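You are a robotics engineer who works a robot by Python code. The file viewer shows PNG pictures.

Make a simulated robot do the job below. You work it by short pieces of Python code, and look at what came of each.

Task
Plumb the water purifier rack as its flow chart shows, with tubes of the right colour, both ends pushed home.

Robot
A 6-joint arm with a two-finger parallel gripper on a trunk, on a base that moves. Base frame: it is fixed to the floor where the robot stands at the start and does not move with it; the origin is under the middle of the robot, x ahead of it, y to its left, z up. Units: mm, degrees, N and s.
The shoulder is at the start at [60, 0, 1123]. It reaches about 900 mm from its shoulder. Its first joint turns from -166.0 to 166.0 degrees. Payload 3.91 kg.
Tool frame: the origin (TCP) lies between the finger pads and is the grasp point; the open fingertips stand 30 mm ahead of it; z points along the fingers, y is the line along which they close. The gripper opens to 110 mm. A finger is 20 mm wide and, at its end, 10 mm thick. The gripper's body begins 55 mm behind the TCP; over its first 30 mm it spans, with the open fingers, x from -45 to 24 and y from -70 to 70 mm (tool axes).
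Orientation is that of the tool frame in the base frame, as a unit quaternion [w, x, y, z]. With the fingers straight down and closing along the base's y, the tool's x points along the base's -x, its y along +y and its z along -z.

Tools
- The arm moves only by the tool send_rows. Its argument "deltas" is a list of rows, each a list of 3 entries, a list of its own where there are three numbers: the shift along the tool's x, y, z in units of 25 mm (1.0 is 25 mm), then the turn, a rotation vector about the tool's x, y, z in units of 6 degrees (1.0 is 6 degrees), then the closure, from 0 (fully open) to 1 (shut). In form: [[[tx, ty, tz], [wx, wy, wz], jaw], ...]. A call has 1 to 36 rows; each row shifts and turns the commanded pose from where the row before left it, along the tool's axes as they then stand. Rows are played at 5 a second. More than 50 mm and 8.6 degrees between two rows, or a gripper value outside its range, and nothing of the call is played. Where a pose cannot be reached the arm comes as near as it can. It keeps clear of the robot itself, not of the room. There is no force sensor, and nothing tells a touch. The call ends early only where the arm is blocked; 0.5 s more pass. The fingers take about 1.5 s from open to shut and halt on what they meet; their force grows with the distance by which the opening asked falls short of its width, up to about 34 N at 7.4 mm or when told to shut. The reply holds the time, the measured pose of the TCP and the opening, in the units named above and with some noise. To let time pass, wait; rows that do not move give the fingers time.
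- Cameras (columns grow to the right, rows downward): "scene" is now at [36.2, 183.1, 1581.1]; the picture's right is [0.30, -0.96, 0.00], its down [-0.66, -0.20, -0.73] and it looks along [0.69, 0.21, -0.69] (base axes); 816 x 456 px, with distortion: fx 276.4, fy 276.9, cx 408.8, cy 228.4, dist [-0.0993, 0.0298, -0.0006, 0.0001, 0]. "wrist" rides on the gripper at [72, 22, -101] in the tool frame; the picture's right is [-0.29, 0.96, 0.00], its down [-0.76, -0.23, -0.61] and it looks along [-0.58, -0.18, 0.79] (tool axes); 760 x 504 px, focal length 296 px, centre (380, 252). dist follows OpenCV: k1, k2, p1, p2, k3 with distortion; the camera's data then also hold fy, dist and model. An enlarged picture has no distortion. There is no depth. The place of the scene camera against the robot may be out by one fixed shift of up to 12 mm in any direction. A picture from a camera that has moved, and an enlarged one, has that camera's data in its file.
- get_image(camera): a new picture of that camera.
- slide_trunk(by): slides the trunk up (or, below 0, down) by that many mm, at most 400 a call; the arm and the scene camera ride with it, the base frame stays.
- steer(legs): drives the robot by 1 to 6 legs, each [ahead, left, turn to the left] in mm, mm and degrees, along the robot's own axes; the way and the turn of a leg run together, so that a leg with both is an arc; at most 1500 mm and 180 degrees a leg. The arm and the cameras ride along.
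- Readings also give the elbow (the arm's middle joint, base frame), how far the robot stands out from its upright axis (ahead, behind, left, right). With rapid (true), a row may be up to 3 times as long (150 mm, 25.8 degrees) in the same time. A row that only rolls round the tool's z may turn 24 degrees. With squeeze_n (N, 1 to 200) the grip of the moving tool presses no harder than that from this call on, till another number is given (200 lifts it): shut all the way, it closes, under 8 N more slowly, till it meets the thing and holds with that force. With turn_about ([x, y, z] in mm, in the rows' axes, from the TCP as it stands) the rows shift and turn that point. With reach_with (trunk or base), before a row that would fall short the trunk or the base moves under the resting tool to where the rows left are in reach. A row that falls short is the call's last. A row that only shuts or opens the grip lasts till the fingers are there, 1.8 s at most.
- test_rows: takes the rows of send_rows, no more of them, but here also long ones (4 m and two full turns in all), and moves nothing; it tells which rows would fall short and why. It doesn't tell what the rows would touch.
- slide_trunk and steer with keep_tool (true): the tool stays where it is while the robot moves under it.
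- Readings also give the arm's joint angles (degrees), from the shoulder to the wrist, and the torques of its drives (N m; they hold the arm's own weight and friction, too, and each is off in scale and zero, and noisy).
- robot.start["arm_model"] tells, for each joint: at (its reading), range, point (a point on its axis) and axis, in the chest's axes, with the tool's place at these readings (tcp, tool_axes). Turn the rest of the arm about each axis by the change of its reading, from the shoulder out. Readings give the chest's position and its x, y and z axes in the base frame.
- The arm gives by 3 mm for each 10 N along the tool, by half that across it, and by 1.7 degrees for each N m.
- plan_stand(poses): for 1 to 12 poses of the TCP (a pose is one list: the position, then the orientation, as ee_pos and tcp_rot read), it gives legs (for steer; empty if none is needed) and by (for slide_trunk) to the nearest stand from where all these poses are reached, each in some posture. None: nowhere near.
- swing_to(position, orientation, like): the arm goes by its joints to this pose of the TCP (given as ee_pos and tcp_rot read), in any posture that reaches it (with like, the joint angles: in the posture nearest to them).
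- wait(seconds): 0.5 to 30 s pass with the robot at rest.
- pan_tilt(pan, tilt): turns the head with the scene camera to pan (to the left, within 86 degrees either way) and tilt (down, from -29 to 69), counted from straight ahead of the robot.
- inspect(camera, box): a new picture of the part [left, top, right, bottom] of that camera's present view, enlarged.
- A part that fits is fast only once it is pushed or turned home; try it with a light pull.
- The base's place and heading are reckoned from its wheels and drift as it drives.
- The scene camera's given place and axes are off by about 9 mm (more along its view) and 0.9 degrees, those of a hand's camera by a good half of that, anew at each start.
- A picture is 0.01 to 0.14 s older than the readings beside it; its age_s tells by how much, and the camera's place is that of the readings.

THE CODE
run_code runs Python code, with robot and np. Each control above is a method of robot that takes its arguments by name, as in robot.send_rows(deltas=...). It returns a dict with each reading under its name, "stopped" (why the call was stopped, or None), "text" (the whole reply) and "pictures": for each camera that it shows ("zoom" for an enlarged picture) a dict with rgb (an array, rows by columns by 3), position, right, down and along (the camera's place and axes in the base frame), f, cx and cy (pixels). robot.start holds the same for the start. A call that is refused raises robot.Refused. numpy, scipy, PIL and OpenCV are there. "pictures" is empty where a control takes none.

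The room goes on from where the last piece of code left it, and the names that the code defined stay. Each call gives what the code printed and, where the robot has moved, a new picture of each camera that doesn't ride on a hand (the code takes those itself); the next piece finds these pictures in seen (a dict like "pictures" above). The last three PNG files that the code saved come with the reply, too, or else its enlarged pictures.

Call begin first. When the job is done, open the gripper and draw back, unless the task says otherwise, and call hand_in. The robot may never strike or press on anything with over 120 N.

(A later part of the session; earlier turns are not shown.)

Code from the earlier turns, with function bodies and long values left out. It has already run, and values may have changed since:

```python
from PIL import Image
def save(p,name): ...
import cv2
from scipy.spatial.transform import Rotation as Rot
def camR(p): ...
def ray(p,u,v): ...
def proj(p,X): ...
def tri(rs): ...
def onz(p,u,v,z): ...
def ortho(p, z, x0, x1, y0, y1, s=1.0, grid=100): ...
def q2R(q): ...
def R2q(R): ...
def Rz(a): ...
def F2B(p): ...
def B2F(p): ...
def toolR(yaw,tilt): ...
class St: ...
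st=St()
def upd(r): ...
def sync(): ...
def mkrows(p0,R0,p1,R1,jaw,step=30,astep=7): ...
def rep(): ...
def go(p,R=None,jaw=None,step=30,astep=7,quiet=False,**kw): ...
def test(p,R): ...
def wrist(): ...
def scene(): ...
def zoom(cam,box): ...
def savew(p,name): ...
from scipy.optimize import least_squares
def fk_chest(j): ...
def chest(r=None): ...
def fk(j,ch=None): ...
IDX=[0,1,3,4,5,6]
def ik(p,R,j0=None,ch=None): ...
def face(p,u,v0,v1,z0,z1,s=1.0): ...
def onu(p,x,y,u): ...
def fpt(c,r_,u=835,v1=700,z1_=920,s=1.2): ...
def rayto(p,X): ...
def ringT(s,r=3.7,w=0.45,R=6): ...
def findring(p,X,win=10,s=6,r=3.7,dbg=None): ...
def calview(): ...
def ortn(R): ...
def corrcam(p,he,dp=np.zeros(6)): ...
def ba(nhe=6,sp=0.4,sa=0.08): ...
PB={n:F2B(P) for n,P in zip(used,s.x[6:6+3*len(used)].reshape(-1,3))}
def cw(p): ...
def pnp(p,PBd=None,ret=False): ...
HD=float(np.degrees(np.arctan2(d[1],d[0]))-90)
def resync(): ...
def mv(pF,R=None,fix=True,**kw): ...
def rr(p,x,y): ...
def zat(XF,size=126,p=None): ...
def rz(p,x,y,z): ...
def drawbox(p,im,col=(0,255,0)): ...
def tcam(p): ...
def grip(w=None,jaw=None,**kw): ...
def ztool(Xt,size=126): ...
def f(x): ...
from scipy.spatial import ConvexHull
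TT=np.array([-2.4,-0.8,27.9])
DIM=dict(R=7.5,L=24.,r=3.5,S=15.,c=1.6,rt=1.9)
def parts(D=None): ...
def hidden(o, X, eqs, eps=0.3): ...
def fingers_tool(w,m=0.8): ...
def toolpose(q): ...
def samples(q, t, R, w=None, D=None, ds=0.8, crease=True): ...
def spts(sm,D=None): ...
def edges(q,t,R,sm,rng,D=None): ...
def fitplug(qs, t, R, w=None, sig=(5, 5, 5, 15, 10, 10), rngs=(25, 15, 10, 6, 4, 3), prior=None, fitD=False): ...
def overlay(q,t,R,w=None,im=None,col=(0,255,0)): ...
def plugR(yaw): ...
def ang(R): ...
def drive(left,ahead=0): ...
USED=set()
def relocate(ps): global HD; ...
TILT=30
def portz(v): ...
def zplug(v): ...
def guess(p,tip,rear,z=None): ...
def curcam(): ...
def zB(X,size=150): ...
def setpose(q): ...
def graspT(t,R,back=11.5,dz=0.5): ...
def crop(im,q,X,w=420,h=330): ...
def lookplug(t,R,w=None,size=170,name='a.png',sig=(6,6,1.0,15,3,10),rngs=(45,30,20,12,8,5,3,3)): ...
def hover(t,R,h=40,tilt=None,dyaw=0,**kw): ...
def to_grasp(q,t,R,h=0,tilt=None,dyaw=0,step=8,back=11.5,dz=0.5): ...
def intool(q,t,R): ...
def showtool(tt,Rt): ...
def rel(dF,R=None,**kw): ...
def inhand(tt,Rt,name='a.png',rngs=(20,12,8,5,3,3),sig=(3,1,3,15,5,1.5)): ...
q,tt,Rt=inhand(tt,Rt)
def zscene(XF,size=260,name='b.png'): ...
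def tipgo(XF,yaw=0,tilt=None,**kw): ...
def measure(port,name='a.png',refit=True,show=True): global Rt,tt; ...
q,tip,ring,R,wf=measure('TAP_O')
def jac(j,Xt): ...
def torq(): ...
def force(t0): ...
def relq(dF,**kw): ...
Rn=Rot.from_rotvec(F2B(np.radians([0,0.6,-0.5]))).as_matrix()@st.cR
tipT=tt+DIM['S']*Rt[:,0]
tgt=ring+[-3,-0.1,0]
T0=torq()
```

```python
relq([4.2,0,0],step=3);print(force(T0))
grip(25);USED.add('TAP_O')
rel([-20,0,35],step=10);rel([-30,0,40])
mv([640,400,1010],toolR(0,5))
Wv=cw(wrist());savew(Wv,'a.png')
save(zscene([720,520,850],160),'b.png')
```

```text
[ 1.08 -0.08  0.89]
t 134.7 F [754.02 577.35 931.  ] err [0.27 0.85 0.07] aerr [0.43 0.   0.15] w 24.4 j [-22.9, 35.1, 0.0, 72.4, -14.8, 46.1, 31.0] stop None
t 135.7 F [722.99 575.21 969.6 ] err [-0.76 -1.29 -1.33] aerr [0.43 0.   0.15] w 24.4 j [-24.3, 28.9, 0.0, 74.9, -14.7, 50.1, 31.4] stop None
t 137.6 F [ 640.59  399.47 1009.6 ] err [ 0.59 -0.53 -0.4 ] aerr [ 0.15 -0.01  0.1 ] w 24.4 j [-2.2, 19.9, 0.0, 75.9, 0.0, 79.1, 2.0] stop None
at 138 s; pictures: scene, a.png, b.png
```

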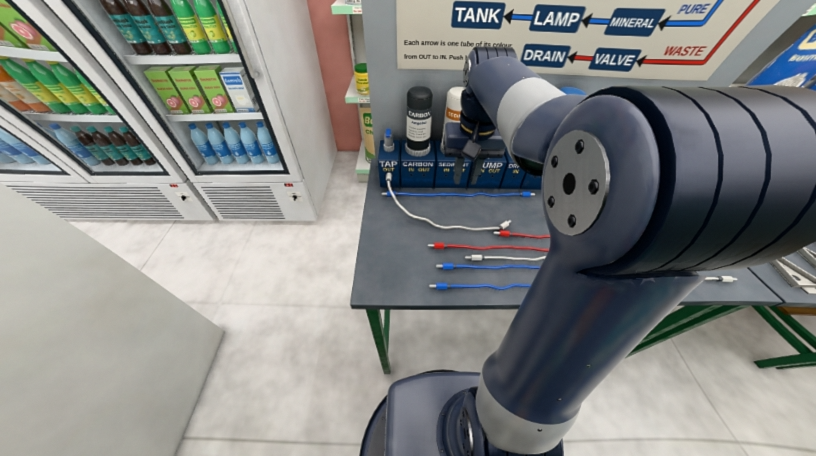

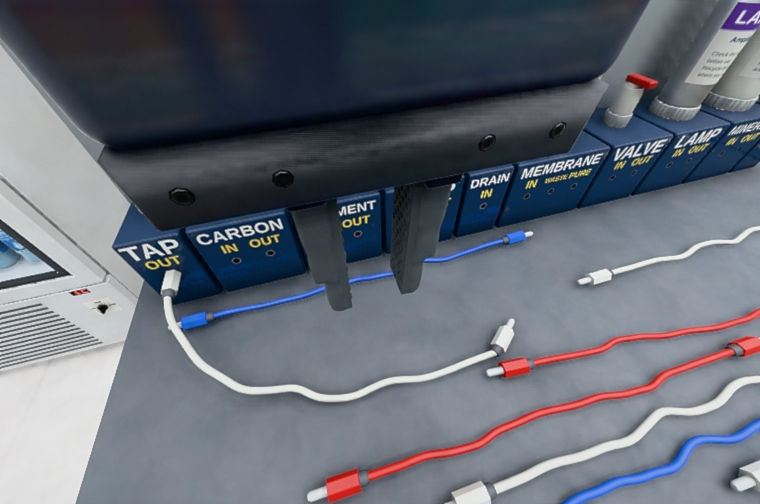

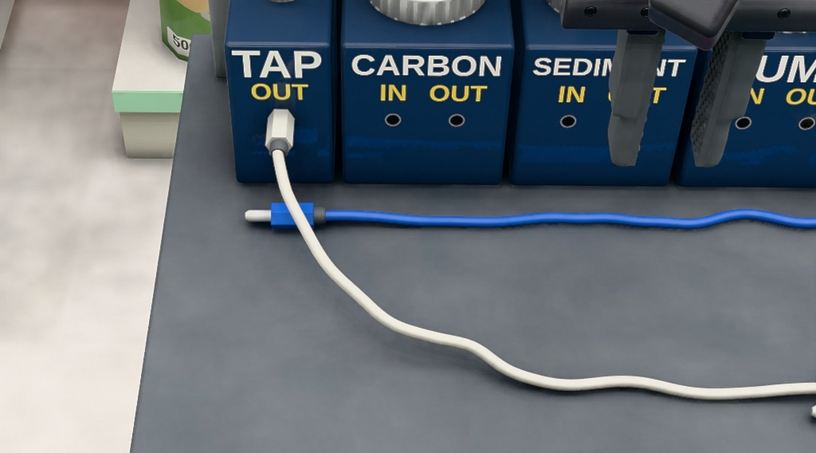

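```python
t,R=guess(Wv,(512,319),(497,350));print(B2F(t),ang(R))
q,t,R=lookplug(t,R,size=126,name='a.png',rngs=(30,20,12,8,5,3,3))
hover(t,R,35)
q,t,R=lookplug(t,R,name='b.png',rngs=(30,20,12,8,5,3,3));savew(wrist(),'c.png')
```

```text
[658.04 257.21 829.4 ] [-52.72   0.     0.  ]
plug [658.47 257.83 829.12] [-53.88   0.41  -1.34] inl 0.77 192 dx [-0.22  0.72 -0.28 -1.34 -0.39 -1.17]
t 139.9 F [644.17 280.89 886.7 ] err [ 1.28  0.35 -0.8 ] aerr [ 0.38 -0.08  0.19] w 24.4 j [2.9, 24.1, 0.0, 98.4, -34.3, 42.7, 73.2] stop None
plug [657.3  253.58 828.9 ] [-54.21   0.5  -19.49] inl 0.6 183 dx [  2.74  -3.45  -0.32 -18.16  -0.03  -0.34]
at 140 s; pictures: scene, a.png, b.png, c.png
```

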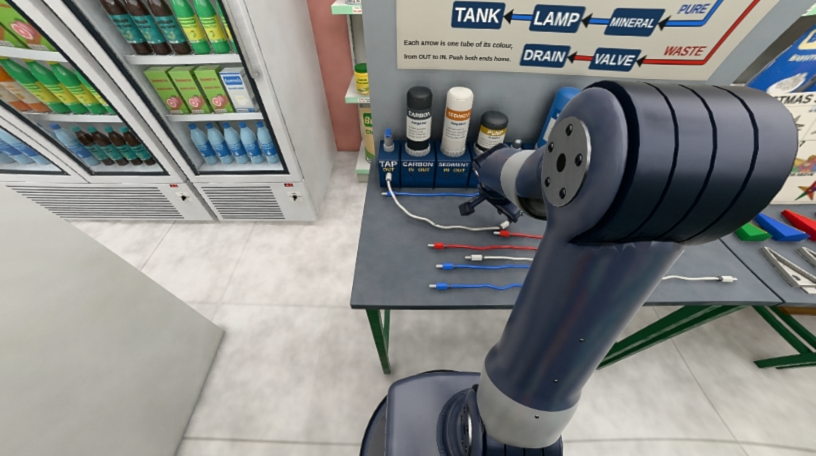

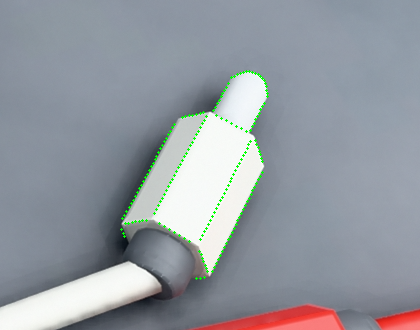

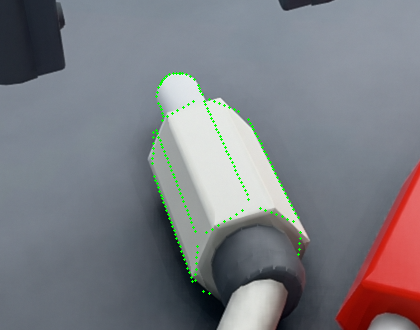

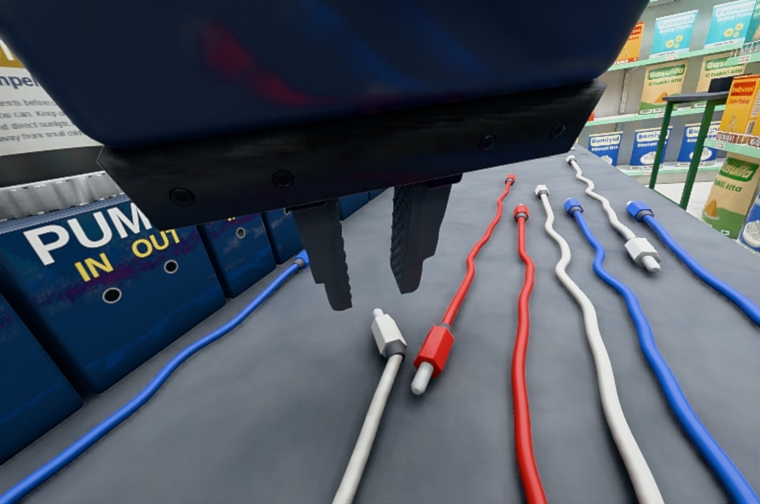

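```python
def lookplug(t,R,size=170,name='a.png',flat=True,q=None,wide=True):
    q=q or zB(t-5*R[:,0],size);w=st.r['gripper_width']
    if flat: R=plugR(ang(R)[0])
    best=None
    t1,R1,i=fitplug([q],t,R,w=w,sig=(6,6,0.7,1,1,10),rngs=(45,30,20,12,8) if wide else (15,8))
    for roll in(0,20,-20):
        Rr=R1@Rot.from_euler('x',roll,degrees=True).as_matrix()
        t2,R2,i=fitplug([q],t1,Rr,w=w,sig=(4,4,1.5,8,4,6),rngs=(10,6,4,3,3))
        if best is None or i['inl']>best[2]['inl']: best=(t2,R2,i)
        if i['inl']>0.75: break
    t2,R2,i=best
    print('plug',B2F(t2),ang(R2),'inl',i['inl'],i['n'],'moved',B2F(t2-t),'above table',round(t2[2]-zplug(B2F(t2)[1]),1))
    if name: Image.fromarray(crop(overlay(q,t2,R2,w),q,t2-5*R2[:,0],380,300)).save(name)
    return q,t2,R2
q,t,R=lookplug(t,R,q=q)
grip(22)
to_grasp(q,t,R,h=14,back=-3)
q,t,R=lookplug(t,R,name='b.png',wide=False);savew(zB(t-5*R[:,0],250),'c.png')
```

```text
plug [657.05 253.87 829.03] [-53.81   1.02  -1.97] inl 0.88 184 moved [-0.26  0.29  0.13] above table -0.3
t 141.8 F [648.84 265.09 865.2 ] err [-1.16  0.23 -1.35] aerr [ 0.2  -0.07  0.2 ] w 21.5 j [5.1, 27.1, 0.0, 98.4, -35.8, 39.2, 73.7] stop None
plug [658.2  255.04 828.44] [-53.72   0.81  -0.83] inl 0.81 181 moved [ 1.15  1.17 -0.59] above table -0.9
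at 142 s; pictures: scene, a.png, b.png, c.png
```

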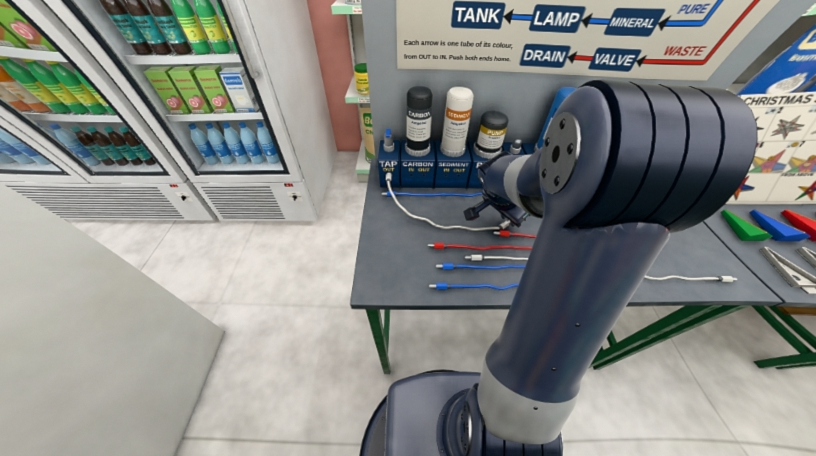

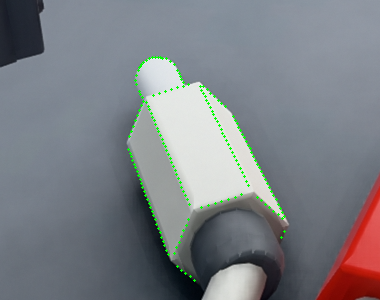

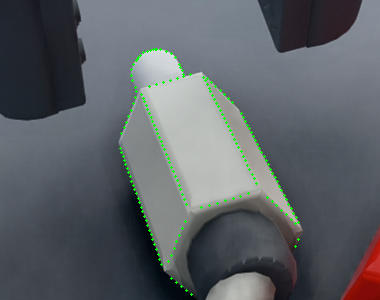

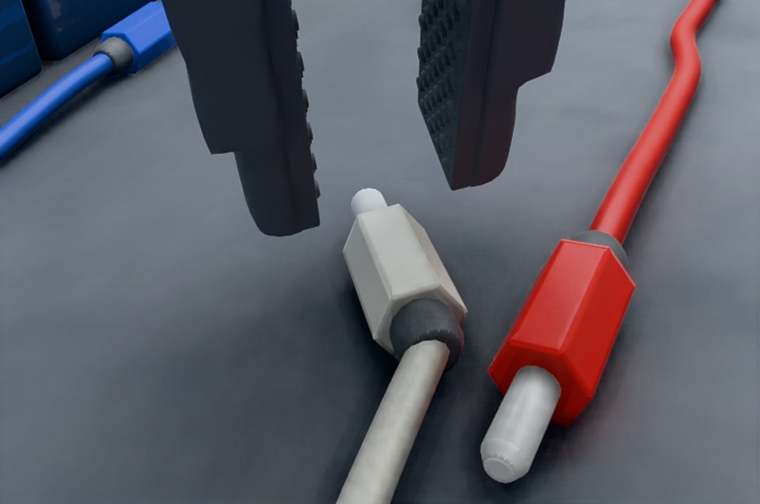

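```python
to_grasp(q,t,R,h=0,back=-3,step=5);print(grip(jaw=1))
rel([0,0,8],step=8);rel([42,25,0],step=10);rel([0,0,-8],step=4)
grip(25);rel([0,0,14],step=7)
q,t,R=lookplug(t+F2B([42,25,0]),R,name='a.png');savew(wrist(),'b.png')
```

```text
t 142.8 F [649.96 266.75 852.5 ] err [-1.17  0.74  0.55] aerr [-0.23  0.11 -0.02] w 21.5 j [4.5, 28.6, 0.0, 99.3, -38.5, 37.7, 77.0] stop None
13.6
t 143.9 F [649.63 269.09 859.7 ] err [-1.5   3.07 -0.25] aerr [-0.3   0.03 -0.01] w 13.6 j [4.4, 27.7, 0.0, 98.9, -37.4, 38.9, 75.7] stop None
t 145.2 F [690.73 292.04 858.5 ] err [-2.4   1.02 -1.45] aerr [-0.3   0.03 -0.01] w 13.6 j [0.7, 32.7, 0.0, 90.9, -36.1, 43.1, 76.8] stop None
t 145.9 F [690.94 292.84 851.  ] err [-2.2   1.82 -0.95] aerr [-0.28  0.01 -0.12] w 13.6 j [0.8, 33.5, 0.0, 91.3, -36.9, 42.1, 77.9] stop None
t 147.3 F [691.41 292.24 865.5 ] err [-1.72  1.23 -0.45] aerr [-0.3   0.03 -0.01] w 24.4 j [0.7, 32.2, 0.0, 90.6, -35.6, 43.8, 76.1] stop None
plug [701.89 278.41 828.51] [-66.36  -0.06   0.05] inl 0.21 178 moved [ 1.69 -1.63  0.07] above table -0.7
at 148 s; pictures: scene, a.png, b.png
```

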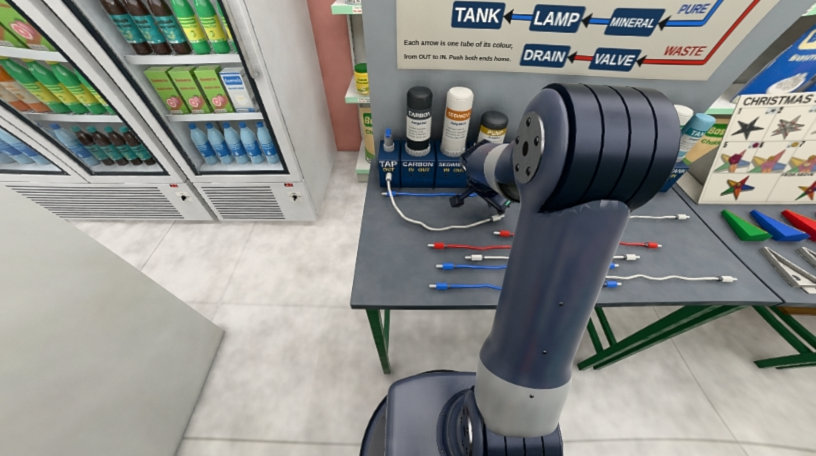

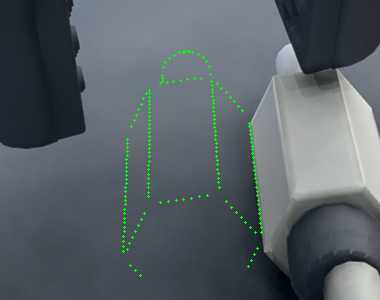

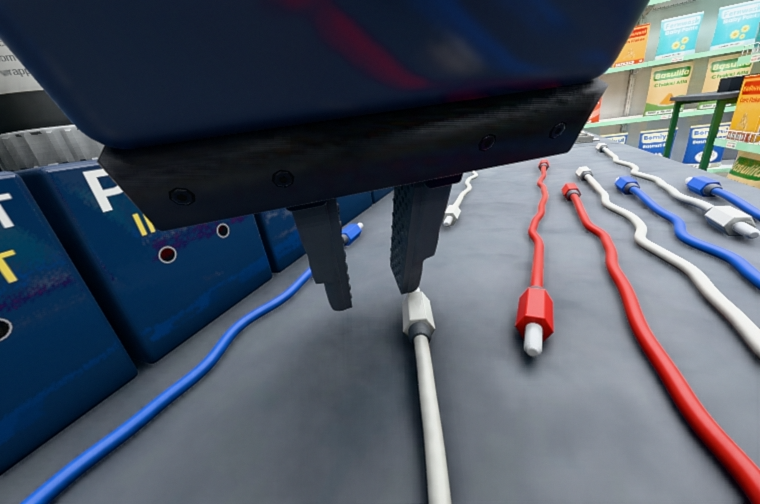

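```python
Wv=cw(wrist());t,R=guess(Wv,(412,289),(421,328));print(B2F(t),ang(R))
hover(t,R,25)
q,t,R=lookplug(t,R,name='a.png')
to_grasp(q,t,R,h=12)
q,t,R=lookplug(t,R,name='b.png',wide=False)
```

```text
[679.53 273.91 829.34] [-67.46   0.     0.  ]
t 148.5 F [667.19 300.63 878.  ] err [-2.53  0.99  0.2 ] aerr [-0.31 -0.02  0.15] w 24.4 j [-1.9, 30.7, 0.0, 90.3, -36.1, 53.3, 89.7] stop None
plug [679.27 271.47 827.9 ] [-70.75   0.48  -1.68] inl 0.83 179 moved [-0.26 -2.45 -1.43] above table -1.4
t 149.1 F [670.25 296.83 863.7 ] err [-0.69 -0.89  0.43] aerr [-0.07  0.16  0.04] w 24.4 j [-1.6, 33.2, 0.0, 89.2, -36.2, 53.7, 93.0] stop None
plug [679.71 270.11 828.79] [-70.64   0.77  -1.67] inl 0.83 179 moved [ 0.45 -1.35  0.89] above table -0.5
at 149 s; pictures: scene, a.png, b.png
```

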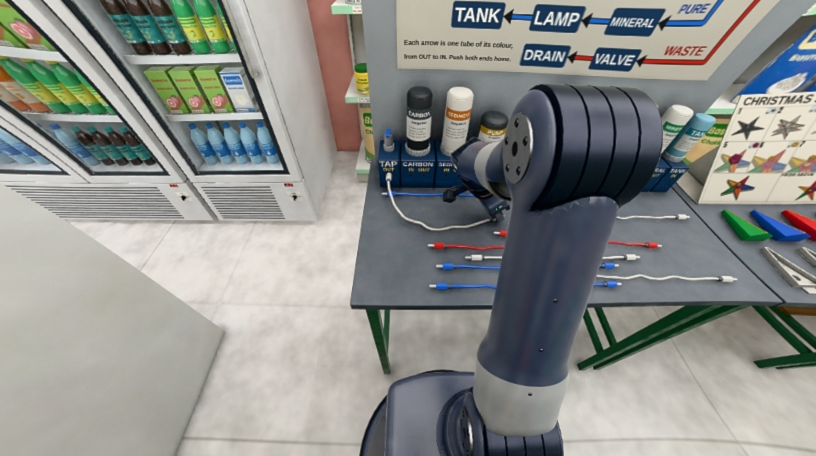

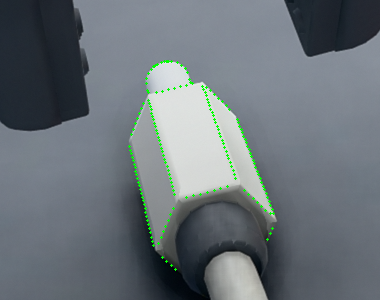

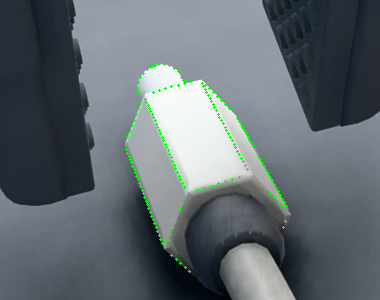

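```python
def grab(q,t,R,lift=25,name='a.png'):
    global tt,Rt
    to_grasp(q,t,R,h=0,step=4)
    q,t,R=lookplug(t,R,name=None,wide=False);tt,Rt=intool(q,t,R);showtool(tt,Rt)
    print('grip',grip(jaw=1.0))
    rel([0,0,lift],step=8)
    tt[1]=TT[1]
    q,tt,Rt=inhand(tt,Rt,name=name)
def ringfit(q,P,t,R,w):
    C=P.copy();a=np.radians(np.arange(0,360,5));g=cv2.GaussianBlur(q['rgb'].min(2).astype(np.float32),(0,0),1.2)
    tp,tR=toolpose(q);occ=[ConvexHull(tp+F@tR.T).equations for F in fingers_tool(w,0.5)]+[ConvexHull(t+(X*[1,1.1,1.1])@R.T).equations for X in parts()[:2]]
    D=np.stack([0*a,np.cos(a),np.sin(a)],1)
    for rng in(2.2,1.2,0.7):
        hid=np.zeros(len(a),bool)
        for E in occ:
            for r_ in (3.6,4.4): hid|=hidden(q['position'],(C+r_*D)@Rz(HD).T,E)
        ks=np.arange(4-rng-.5,4+rng+.51,0.05);X=C+ks[None,:,None]*D[:,None]
        uv=proj(q,X.reshape(-1,3)@Rz(HD).T).reshape(len(a),-1,2).astype(np.float32);pr=cv2.remap(g,uv[...,0],uv[...,1],cv2.INTER_LINEAR)
        rid=pr[:,10:-10]-np.maximum(pr[:,:-20],pr[:,20:]);i=rid.argmax(1);ok=(~hid)&(rid.max(1)>20)
        if ok.sum()<10: return None,int(ok.sum()),9
        Y=(C+ks[10:-10][i][:,None]*D)[ok][:,1:]
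        s_=least_squares(lambda c:np.linalg.norm(Y-c,axis=1)-RR,C[1:],loss='cauchy',f_scale=0.15);C[1:]=s_.x
    return C,int(ok.sum()),float(np.median(abs(s_.fun)))
RR=4.0
def measure(port,name='a.png',refit=True):
    global tt,Rt
    q=cw(ztool(tt+6*Rt[:,0],126));tp,tR=toolpose(q);w=st.r['gripper_width']
    if refit:
        t,R,i=fitplug([q],tp+tR@tt,tR@Rt,w=w,sig=(2,1,2,15,3,1.5),rngs=(12,8,5,3,3))
        tt,Rt=intool(q,t,R);print('inhand inl',i['inl'],i['n'],'dx',i['x'],'w',w);showtool(tt,Rt)
    t,R=tp+tR@tt,tR@Rt;tip=B2F(t+DIM['S']*R[:,0]);P=B2F(PB[port])
    C,n,e=ringfit(q,P,t,R,w)
    print('tip-port(model)',tip-P,'ring-model',None if C is None else C-P,n,round(e,2),'ang',ang(R))
    if name:
        im=overlay(q,t,R,w);a=np.radians(np.arange(0,360,15));C_=P if C is None else C
        for u in proj(q,np.stack([np.full(24,C_[0]),C_[1]+4*np.cos(a),C_[2]+4*np.sin(a)],1)@Rz(HD).T): cv2.circle(im,tuple(u.round().astype(int)),1,(255,0,0),-1)
        Image.fromarray(crop(im,q,t+6*R[:,0],360,380)).save(name)
    return q,tip,C,R
grab(q,t,R)
P=B2F(PB['SED_I'])
tipgo([735,350,885],-35,step=15,astep=5)
tipgo(P+[-35,0,8],0,step=15,astep=5)
tipgo(P+[-14,0,0],0,step=8)
q,tip,ring,R=measure('SED_I','b.png');savew(wrist(),'c.png')
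```

```text
t 150.2 F [670.83 296.63 850.3 ] err [-0.51  0.28 -1.8 ] aerr [-0.03 -0.06  0.1 ] w 24.5 j [-1.5, 34.3, 0.0, 90.0, -37.2, 52.0, 94.5] stop None
plug [680.23 271.63 827.49] [-70.56   0.41   0.4 ] inl 0.77 170 moved [ 0.52  1.52 -1.31] above table -1.8
  in hand: front-T (fwd,left,up) [10.83  0.23  0.37] yaw,pitch [0.1 0.3]
grip 13.3
t 151.9 F [670.67 297.17 875.8 ] err [-0.68  0.82 -1.3 ] aerr [ 0.31  0.05 -0.  ] w 13.3 j [-1.2, 31.9, 0.0, 88.6, -34.9, 54.9, 91.1] stop None
inhand inl 0.73 78 dx [ 0.21 -0.17  0.1  -1.54 -1.4   0.15] w 13.3
  in hand: front-T (fwd,left,up) [11.04 -0.17  0.46] yaw,pitch [0.3 1.7]
t 154.0 F [699.34 374.64 905.1 ] err [-1.81 -0.17 -1.96] aerr [ 0.12 -0.17  0.21] w 13.3 j [-6.9, 26.9, 0.0, 90.3, -29.0, 43.1, 59.6] stop None
t 155.7 F [720.67 414.03 902.3 ] err [-1.69  0.01  0.02] aerr [ 0.48 -0.14  0.23] w 13.3 j [-4.1, 27.3, 0.0, 90.5, -2.8, 32.1, 5.8] stop None
t 156.8 F [742.75 414.75 892.8 ] err [-0.61  0.72 -1.48] aerr [0.43 0.01 0.08] w 13.3 j [-3.9, 30.8, 0.0, 86.7, -2.7, 32.5, 5.6] stop None
inhand inl 0.86 78 dx [-0.01 -0.02  0.07  0.95  0.71 -0.73] w 13.3
  in hand: front-T (fwd,left,up) [11.03 -0.19  0.53] yaw,pitch [-0.5  1. ]
tip-port(model) [-13.89  -0.24  -0.89] ring-model None 6 9 ang [-0.35  1.07  0.4 ]
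at 157 s; pictures: scene, a.png, b.png, c.png
```

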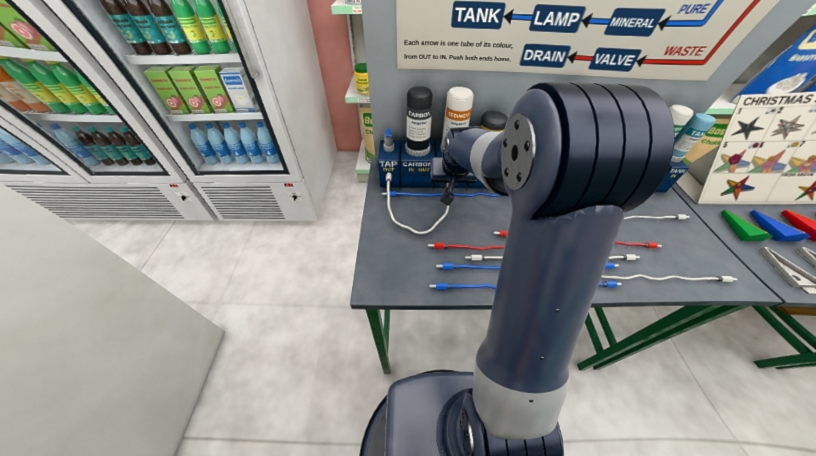

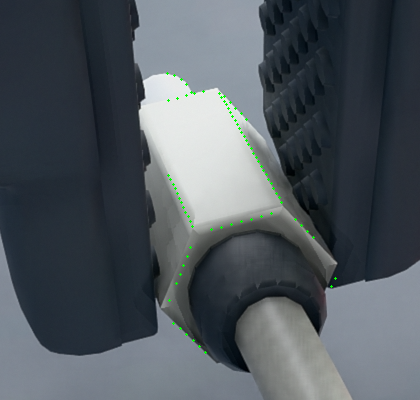

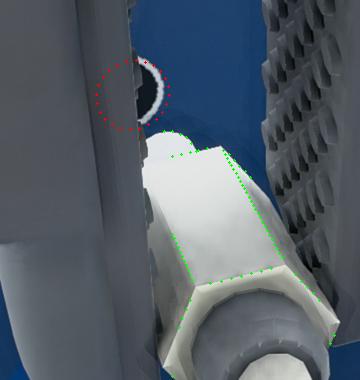

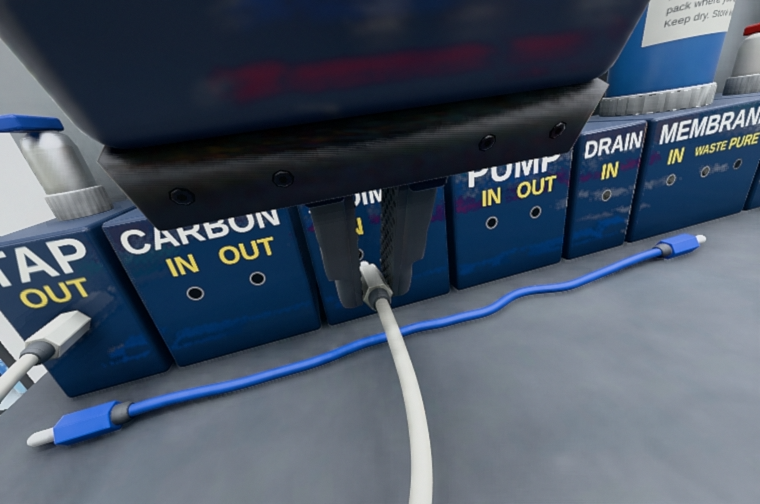

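```python
relq([0,5,0],step=5)
q,tip,ring,R=measure('SED_I','b.png')
```

```text
inhand inl 0.86 76 dx [-0.06 -0.    0.    0.03  0.11 -0.08] w 13.3
  in hand: front-T (fwd,left,up) [10.97 -0.19  0.53] yaw,pitch [-0.5  0.9]
tip-port(model) [-16.35   3.28  -0.39] ring-model [ 0.   -0.98  0.06] 44 0.05 ang [-0.43  0.93  0.34]
at 157 s; pictures: scene, b.png
```

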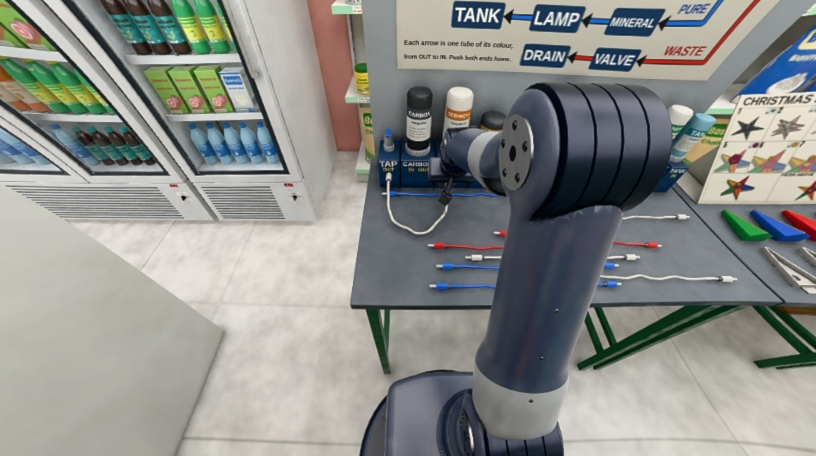

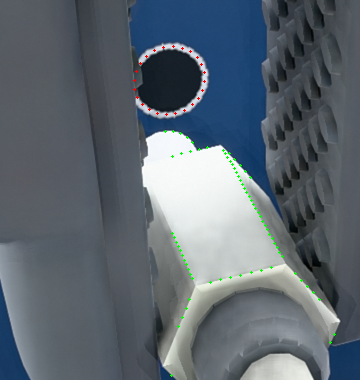

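```python
def refine(q,port,C):
    wf=cw(wrist());ob=[(q,PB[port],proj(q,F2B(C))[0],0.5)]
    for n,X in PB.items():
        if n not in USED and n!=port and np.linalg.norm(X-PB[port])<270:
            oo=findring(wf,B2F(X),r=4,win=4)
            if oo and oo[1]>0.85: ob.append((wf,X,proj(wf,F2B(oo[0]))[0],0.2))
    z6=np.zeros(6)
    def f(x): return np.r_[np.ravel([(proj(corrcam(p,z6,x),X)[0]-uv)/sg for p,X,uv,sg in ob]),x[:3]/0.9,x[3:]/0.15]
    s_=least_squares(f,z6,loss='soft_l1');q2=corrcam(q,z6,s_.x)
    o,d=ray(q2,*ob[0][2]);o=B2F(o);d=B2F(d);C2=o+d*(C[0]-o[0])/d[0]
    tp,tR=toolpose(q2);tip=B2F(tp+tR@(tt+DIM['S']*Rt[:,0]))
    print('refine',len(ob),B2F(s_.x[:3]),s_.x[3:],'tip-ring',tip-C2)
    return q2,C2
LOG={}
def push(port,q,ring,pull=True):
    global T0
    setpose(q);tipT=tt+DIM['S']*Rt[:,0]
    a=B2F(st.cR@Rt[:,0]);w=np.cross(a,[1,0,0]);print('align',np.degrees(w))
    assert np.degrees(np.linalg.norm(w))<6
    Rn=Rot.from_rotvec(F2B(w*0.8)).as_matrix()@st.cR
    go(F2B(ring+[-5,0,0])-Rn@tipT,Rn,step=5,quiet=True)
    relq([2,0,0]);T0=torq();c=-3;log=[]
    for d in(5,4,3,2,2,2,2,2,2,1.5,1.5):
        relq([d,0,0],step=2.5);c+=d;F=force(T0);lag=B2F(st.cp-st.p)[0];log.append((c,round(F[0],1),round(lag,1)))
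        if c<=9 and F[0]>8 or np.hypot(F[1],F[2])>9: print('BLOCKED',log,F);relq([-c-8,0,0],step=3);return False
        if F[0]>16.5: break
    print('push',log,F)
    depth=c-0.43*F[0];print('depth est',round(depth,1))
    if depth<13: print('NOT HOME?');relq([-0.43*F[0],0,0],step=3);return False
    relq([-0.43*F[0]-3.2,0,0],step=3);F2=force(T0);print('pull',F2,'lag',round(B2F(st.cp-st.p)[0],1))
    relq([3.5,0,0],step=3);F3=force(T0);print('rest',F3)
    LOG[port]=(log,F2)
    return F2[0]<-5
def release(port,w=23):
    grip(w);USED.add(port)
    relq([-16,0,28],step=8);rel([-30,0,40])
q,ring=refine(q,'SED_I',ring)
ok=push('SED_I',q,ring);print(ok)
if ok: release('SED_I');mv([640,300,1010],toolR(0,5));Wv=cw(wrist());savew(Wv,'a.png')
```

```text
refine 5 [-0.06  0.47  0.2 ] [0.04 0.01 0.14] tip-ring [-16.34   4.22  -0.46]
align [-0.    0.95  0.29]
push [(2, np.float64(-0.2), np.float64(0.3)), (6, np.float64(3.0), np.float64(0.7)), (9, np.float64(2.8), np.float64(0.5)), (11, np.float64(4.6), np.float64(2.3)), (13, np.float64(7.0), np.float64(3.2)), (15, np.float64(9.2), np.float64(3.3)), (17, np.float64(12.1), np.float64(4.7)), (19, np.float64(9.2), np.float64(3.3)), (21, np.float64(12.0), np.float64(5.1)), (22.5, np.float64(15.3), np.float64(6.6)), (24.0, np.float64(19.8), np.float64(7.9))] [19.8  -1.89 -1.34]
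depth est 15.5
pull [-5.98 -1.87  1.  ] lag -2.8
rest [ 1.13 -1.68 -1.13]
True
t 168.6 F [726.21 415.25 961.8 ] err [-1.27  1.5  -1.43] aerr [ 0.02 -0.32 -0.31] w 22.4 j [-4.2, 23.9, 0.0, 83.7, -2.2, 42.9, 5.1] stop None
t 170.3 F [ 638.69  302.13 1009.6 ] err [-1.31  2.13 -0.4 ] aerr [ 0.02 -0.09 -0.15] w 22.4 j [10.7, 21.0, 0.0, 74.6, 1.0, 79.4, -10.8] stop None
at 170 s; pictures: scene, a.png
```

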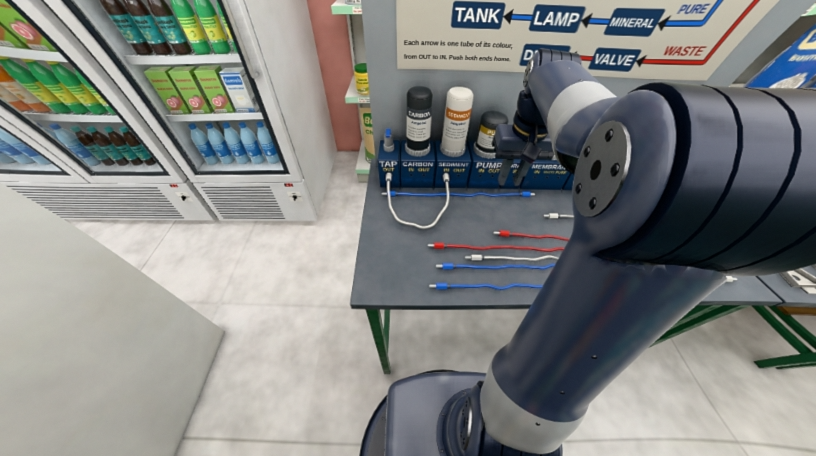

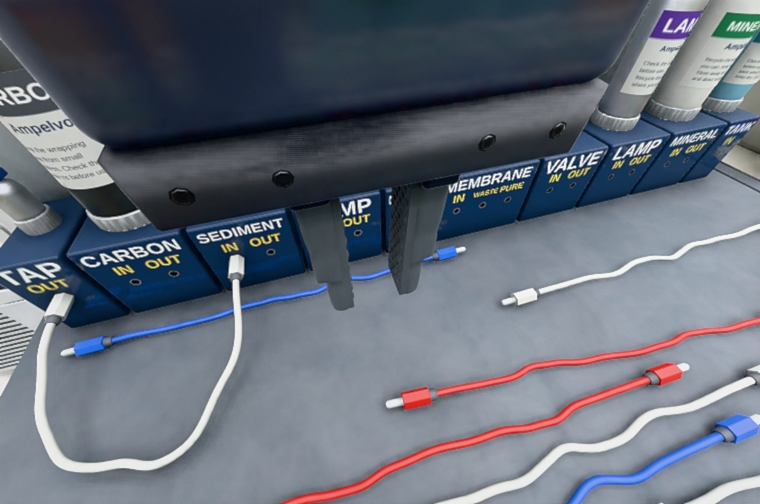

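```python
VERB=False
def rep():
    if VERB:
        r=st.r;print('t',r['time_s'],'F',B2F(st.p),'err',B2F(st.p-st.cp),'w',r['gripper_width'],'j',r['joint angles'])
def reach(pF,R):
    j,e=ik(F2B(pF),R,[0,30,0,90,0,50,0]);return j.round(0),round(e,1)
def approach(t,R,w=24,via=True):
    if abs(st.r['gripper_width']-w)>1.5: grip(w)
    Rg=toolR(ang(R)[0],TILT);j,e=reach(B2F(graspT(t,R)-Rg@TT),Rg);print('ik',j,e);assert e<1
    if via: hover(t,R,100)
    hover(t,R,35,step=20)
    q,t,R=lookplug(t,R,name=None)
    to_grasp(q,t,R,h=15)
    q,t,R=lookplug(t,R,name='a.png',wide=False)
    return q,t,R
t,R=guess(Wv,(501,303),(537,294));print(B2F(t),ang(R))
q,t,R=lookplug(t,R,size=126,name=None)
q,t,R=approach(t,R);savew(wrist(),'b.png')
```

```text
[685.74 132.8  829.75] [88.01  0.    0.  ]
plug [687.31 131.75 829.31] [90.42  0.03  2.29] inl 0.88 210 moved [ 1.57 -1.05 -0.44] above table -0.5
ik [  38.   60.    0.   42.   23.   96. -130.] 0.0
plug [686.01 133.44 828.42] [90.62  1.25  1.13] inl 0.83 184 moved [-1.3  1.7 -0.9] above table -1.4
plug [686.04 133.5  828.78] [90.51  1.06  0.63] inl 0.84 180 moved [0.03 0.06 0.36] above table -1.0
at 177 s; pictures: scene, a.png, b.png
```

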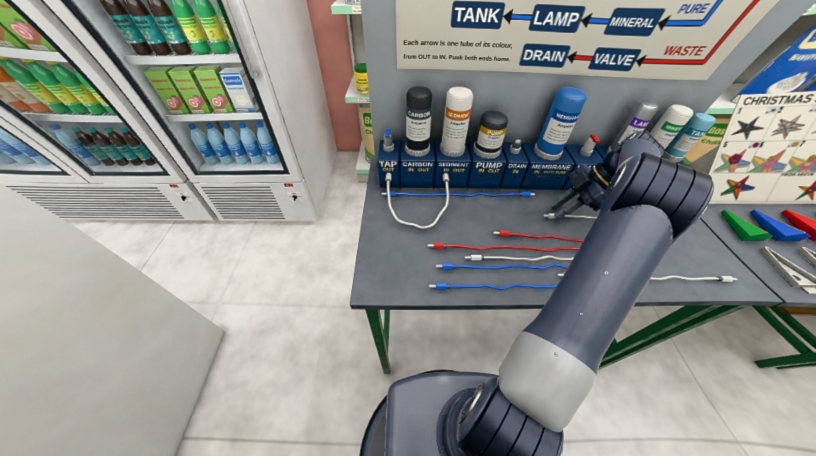

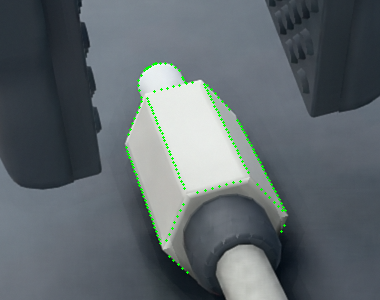

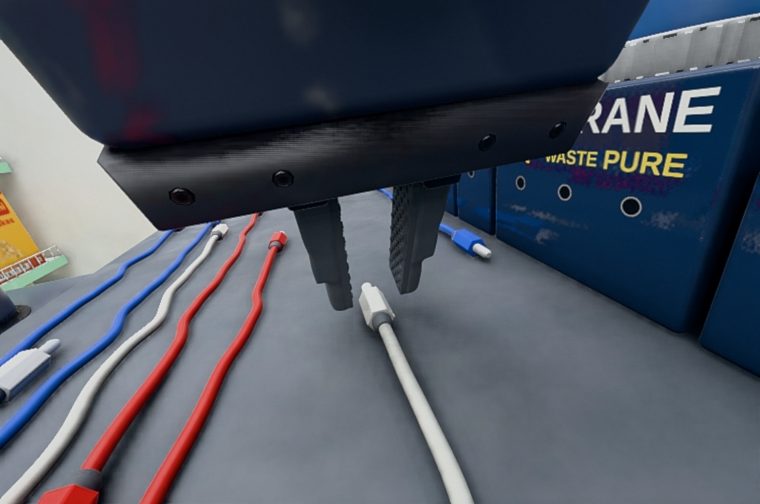

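```python
def lineup(port,name='b.png'):
    P=B2F(PB[port])
    tipgo(P+[-15,5,0],0,step=8)
    q,tip,ring,R=measure(port,name)
    if ring is None: return None,None
    return refine(q,port,ring)
grab(q,t,R,name=None)
P=B2F(PB['CARB_I'])
tipgo([715,250,910],90,step=20)
tipgo([720,480,910],90,step=20)
tipgo([745,505,905],45,step=15,astep=5)
tipgo(P+[-32,3,15],0,step=15,astep=5)
q,ring=lineup('CARB_I');savew(wrist(),'c.png')
```

```text
plug [685.01 133.39 828.08] [90.45  0.68  0.84] inl 0.82 171 moved [-1.04 -0.12 -0.69] above table -1.7
  in hand: front-T (fwd,left,up) [10.35 -0.4  -0.81] yaw,pitch [-0.2  0.7]
grip 13.5
inhand inl 0.65 82 dx [ 0.35  0.02  0.98 -0.95  0.41  0.49] w 13.5
  in hand: front-T (fwd,left,up) [10.69  0.01  0.18] yaw,pitch [0.3 0.2]
inhand inl 0.86 82 dx [ 0.05  0.07 -0.11  0.03 -0.21  0.27] w 13.5
  in hand: front-T (fwd,left,up) [10.74  0.08  0.07] yaw,pitch [0.6 0.5]
tip-port(model) [-16.31   5.81  -1.23] ring-model [ 0.   -0.93 -0.55] 58 0.05 ang [0.23 0.31 0.1 ]
refine 4 [-2.11  1.29  1.24] [-0.08 -0.09  0.03] tip-ring [-18.35   7.04   0.17]
at 194 s; pictures: scene, b.png, c.png
```

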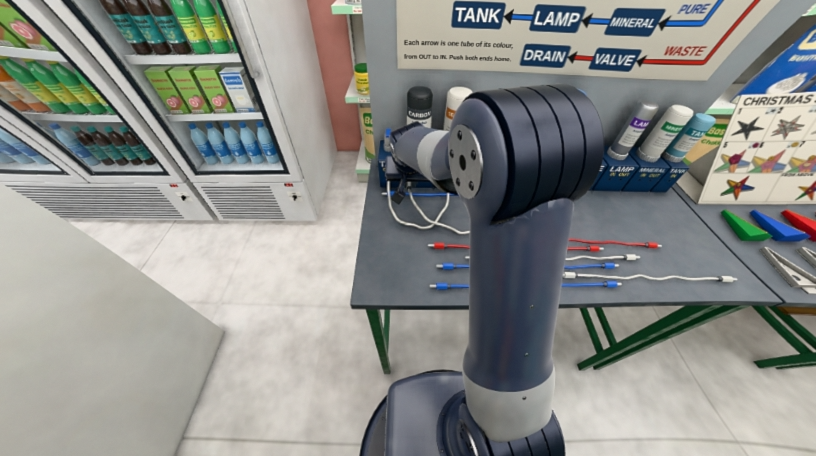

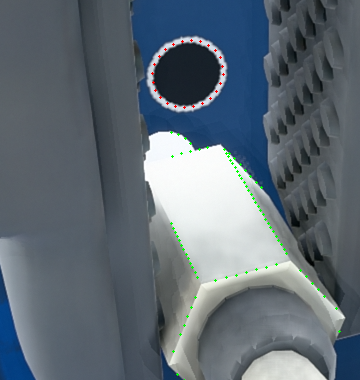

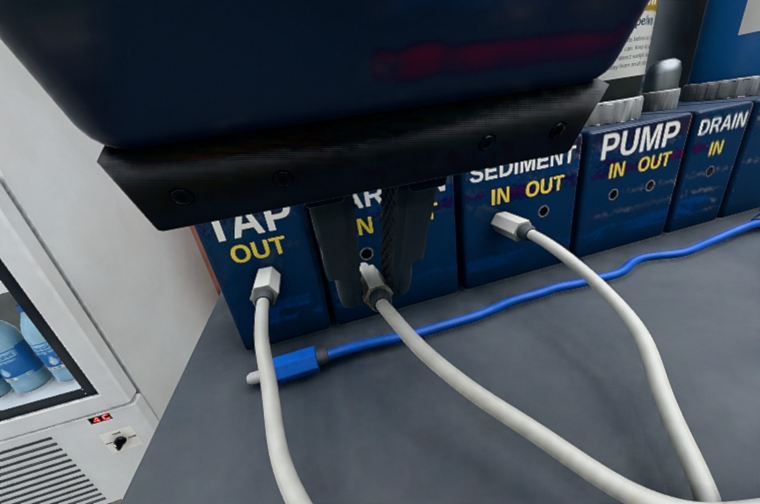

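```python
def survey(u,v,z=1010,tilt=5,name='a.png'):
    global Wv
    mv([u,v,z],toolR(0,tilt));Wv=cw(wrist());savew(Wv,name)
import builtins
_push=push
np.set_printoptions(legacy='1.25')
ok=push('CARB_I',q,ring);print(ok)
if ok: release('CARB_I');survey(640,340)
```

```text
align [ 0.    0.35 -0.26]
push [(2, 2.5, -1.7), (6, 3.2, -1.4), (9, 5.4, -0.8), (11, 8.2, 0.7), (13, 10.8, 2.9), (15, 9.5, 0.7), (17, 10.4, 2.5), (19, 15.2, 4.4), (21, 19.5, 6.2)] [19.54 -2.41 -2.21]
depth est 12.6
NOT HOME?
False
at 205 s; pictures: scene
```

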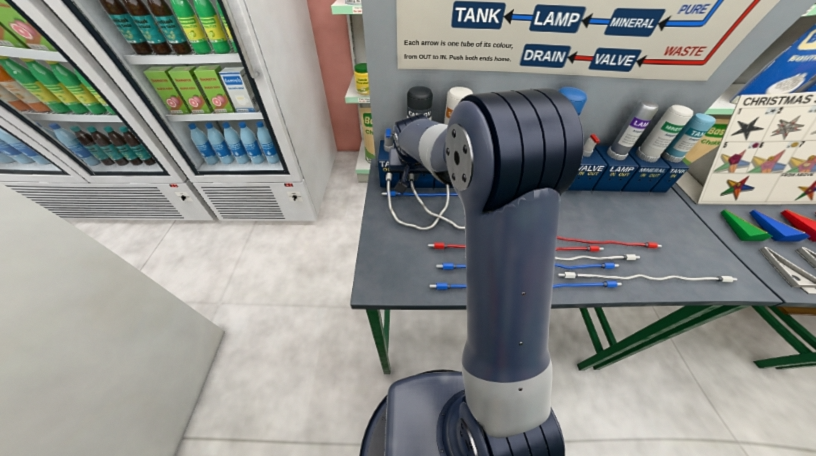

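```python
print(force(T0))
relq([-3.5,0,0],step=3);print('pull',force(T0),B2F(st.cp-st.p))
q,tip,ring,R=measure('CARB_I','b.png')
relq([3.7,0,0],step=3);print('rest',force(T0),B2F(st.cp-st.p))
```

```text
[ 0.24 -2.4   0.56]
pull [-7.18 -2.49  0.63] [-5.04  0.22  0.14]
inhand inl 0.87 83 dx [-0.06 -0.03  0.06 -0.17 -0.18 -0.16] w 13.5
  in hand: front-T (fwd,left,up) [10.67  0.04  0.13] yaw,pitch [0.4 0.6]
tip-port(model) [14.51 -0.69  0.35] ring-model None 0 9 ang [0.27 0.82 0.17]
rest [ 1.16 -2.69 -1.63] [-1.48  0.17 -0.06]
at 206 s; pictures: scene, b.png
```

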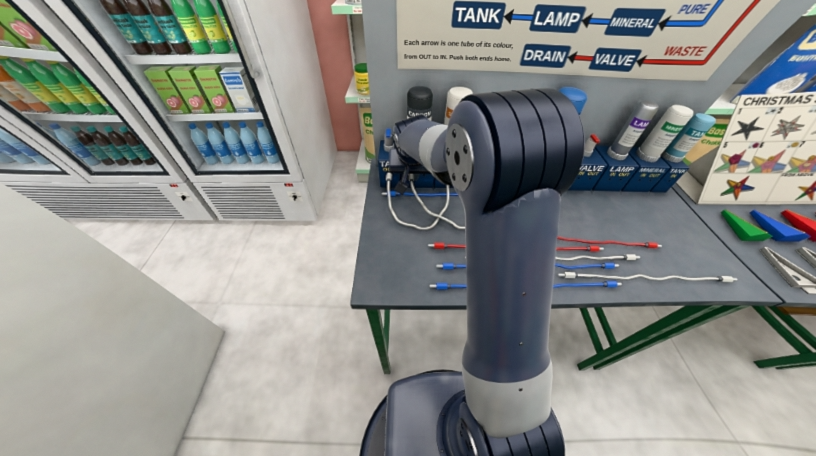

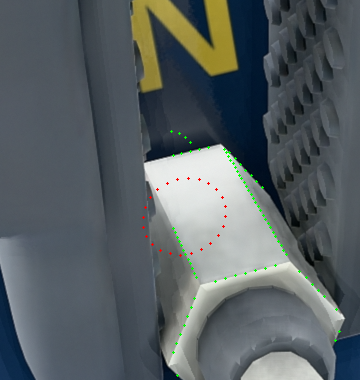

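```python
release('CARB_I')
def refine(q,port,C):
    wf=cw(wrist());ob=[(q,PB[port],proj(q,F2B(C))[0],0.7)]
    for n,X in PB.items():
        if n not in USED and n!=port and np.linalg.norm(X-PB[port])<200:
            oo=findring(wf,B2F(X),r=4,win=4)
            if oo and oo[1]>0.85: ob.append((wf,X,proj(wf,F2B(oo[0]))[0],0.5))
    z6=np.zeros(6);dee=st.p-toolpose(q)[0]
    def f(x): return np.r_[np.ravel([(proj(corrcam(p,z6,x),X)[0]-uv)/sg for p,X,uv,sg in ob]),x[:3]/0.7,(x[:3]-dee)/1.2,x[3:]/0.2]
    s_=least_squares(f,z6);q2=corrcam(q,z6,s_.x)
    o,d=ray(q2,*ob[0][2]);o=B2F(o);d=B2F(d);C2=o+d*(C[0]-o[0])/d[0]
    tp,tR=toolpose(q2);tip=B2F(tp+tR@(tt+DIM['S']*Rt[:,0]))
    print('refine',len(ob),B2F(s_.x[:3]),'ee',B2F(dee),'tip-ring',tip-C2)
    return q2,C2
def push(port,q,ring):
    global T0
    setpose(q);tipT=tt+DIM['S']*Rt[:,0]
    a=B2F(st.cR@Rt[:,0]);w=np.cross(a,[1,0,0])
    assert np.degrees(np.linalg.norm(w))<6
    Rn=Rot.from_rotvec(F2B(w*0.8)).as_matrix()@st.cR
    go(F2B(ring+[-6,0,0])-Rn@tipT,Rn,step=5,quiet=True)
    relq([2,0,0]);T0=torq();c=-4;log=[]
    for d in(5,4,3,2,2,2,2,2,2,2,1.5,1.5):
        relq([d,0,0],step=2.5);c+=d;F=force(T0);log.append((c,round(float(F[0]),1)))
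        if c<=8 and F[0]>8 or np.hypot(F[1],F[2])>9: print('BLOCKED',log,F);relq([-c-8,0,0],step=3);return False
        if F[0]>16.5: break
    Fs=np.array([l[1] for l in log]);drop=any(Fs[i]>8 and Fs[i+1]<Fs[i]+0.5 for i in range(len(Fs)-1))
    depth=c-0.43*F[0];print('push',log,F,'depth',round(depth,1),'detent',drop)
    if depth<12 or not drop: print('NOT HOME?');relq([-0.43*F[0],0,0],step=3);return False
    relq([-0.43*F[0]-3.6,0,0],step=3);F2=force(T0)
    relq([3.8,0,0],step=3);F3=force(T0);print('pull',F2,'rest',F3)
    LOG[port]=(log,F2)
    return F2[0]<-5
survey(640,340)
```

```text
at 211 s; pictures: scene, a.png
```

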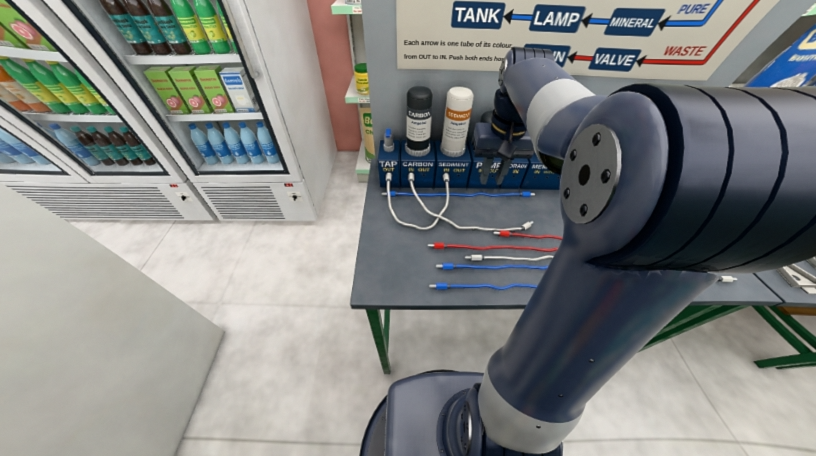

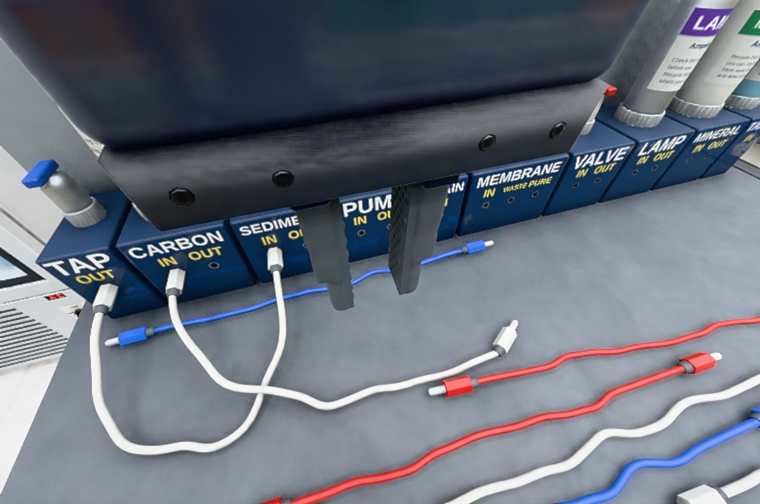

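```python
t,R=guess(Wv,(516,320),(497,350));print(B2F(t),ang(R),rz(Wv,520,372,826))
q,t,R=lookplug(t,R,size=126,name=None)
q,t,R=approach(t,R,w=22);savew(zB(t-5*R[:,0],260),'b.png')
```

```text
[656.03 196.11 829.63] [-58.03   0.     0.  ] [616.95 209.43 826.  ]
plug [655.78 197.07 828.87] [-57.03   0.8   -1.74] inl 0.88 192 moved [-0.26  0.96 -0.76] above table -0.7
ik [ 11.  29.   0.  99. -37.  36.  73.] 0.0
plug [655.01 194.7  827.74] [-56.91   0.91  -1.44] inl 0.87 183 moved [-0.77 -2.38 -1.13] above table -1.9
plug [656.01 194.69 828.07] [-56.94   0.93  -0.96] inl 0.82 179 moved [ 1.   -0.01  0.33] above table -1.5
at 216 s; pictures: scene, a.png, b.png
```

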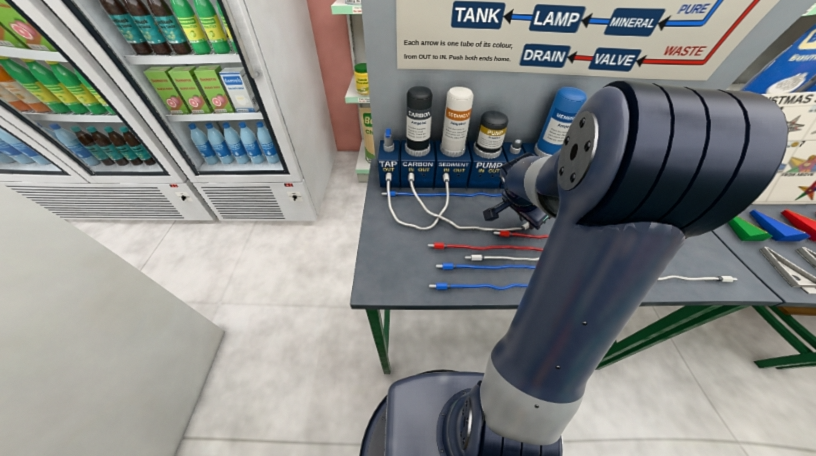

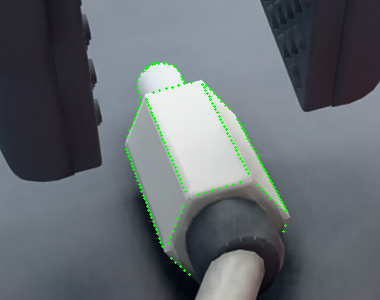

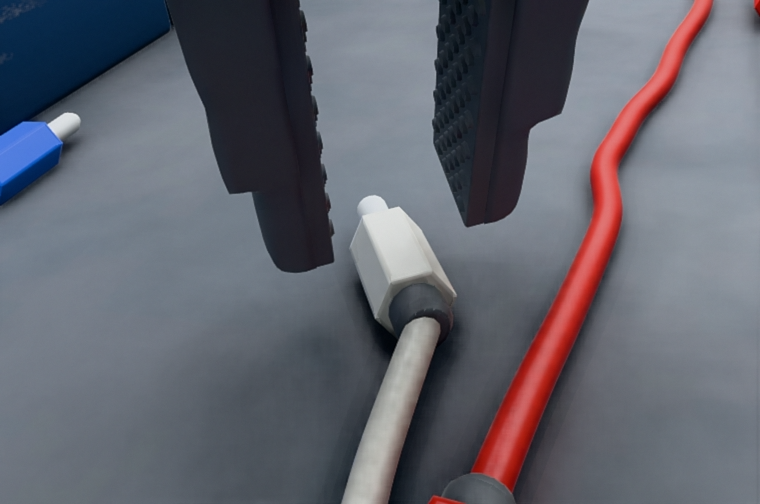

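```python
grab(q,t,R,name=None)
P=B2F(PB['SED_O'])
tipgo([735,300,890],-30,step=15,astep=5)
tipgo(P+[-32,-8,12],0,step=15,astep=5)
q,ring=lineup('SED_O');savew(wrist(),'c.png')
```

```text
plug [655.37 195.24 826.91] [-56.82   0.69  -0.58] inl 0.82 169 moved [-0.64  0.55 -1.16] above table -2.7
  in hand: front-T (fwd,left,up) [10.21 -0.05  0.16] yaw,pitch [-0.4  0.4]
grip 13.4
inhand inl 0.78 85 dx [ 0.06 -0.11  0.12  0.78  0.17  0.24] w 13.4
  in hand: front-T (fwd,left,up) [10.27 -0.11  0.28] yaw,pitch [-0.1  0.2]
inhand inl 0.89 86 dx [-0.11 -0.02  0.05  0.1  -0.19 -0.16] w 13.4
  in hand: front-T (fwd,left,up) [10.15 -0.13  0.33] yaw,pitch [-0.3  0.4]
tip-port(model) [-15.38   6.34  -0.28] ring-model [ 0.    1.66 -0.11] 49 0.04 ang [-0.34  0.26  0.28]
refine 5 [ 0.24 -1.33  0.03] ee [ 0.09 -1.53  0.51] tip-ring [-15.16   4.67  -0.27]
at 225 s; pictures: scene, b.png, c.png
```

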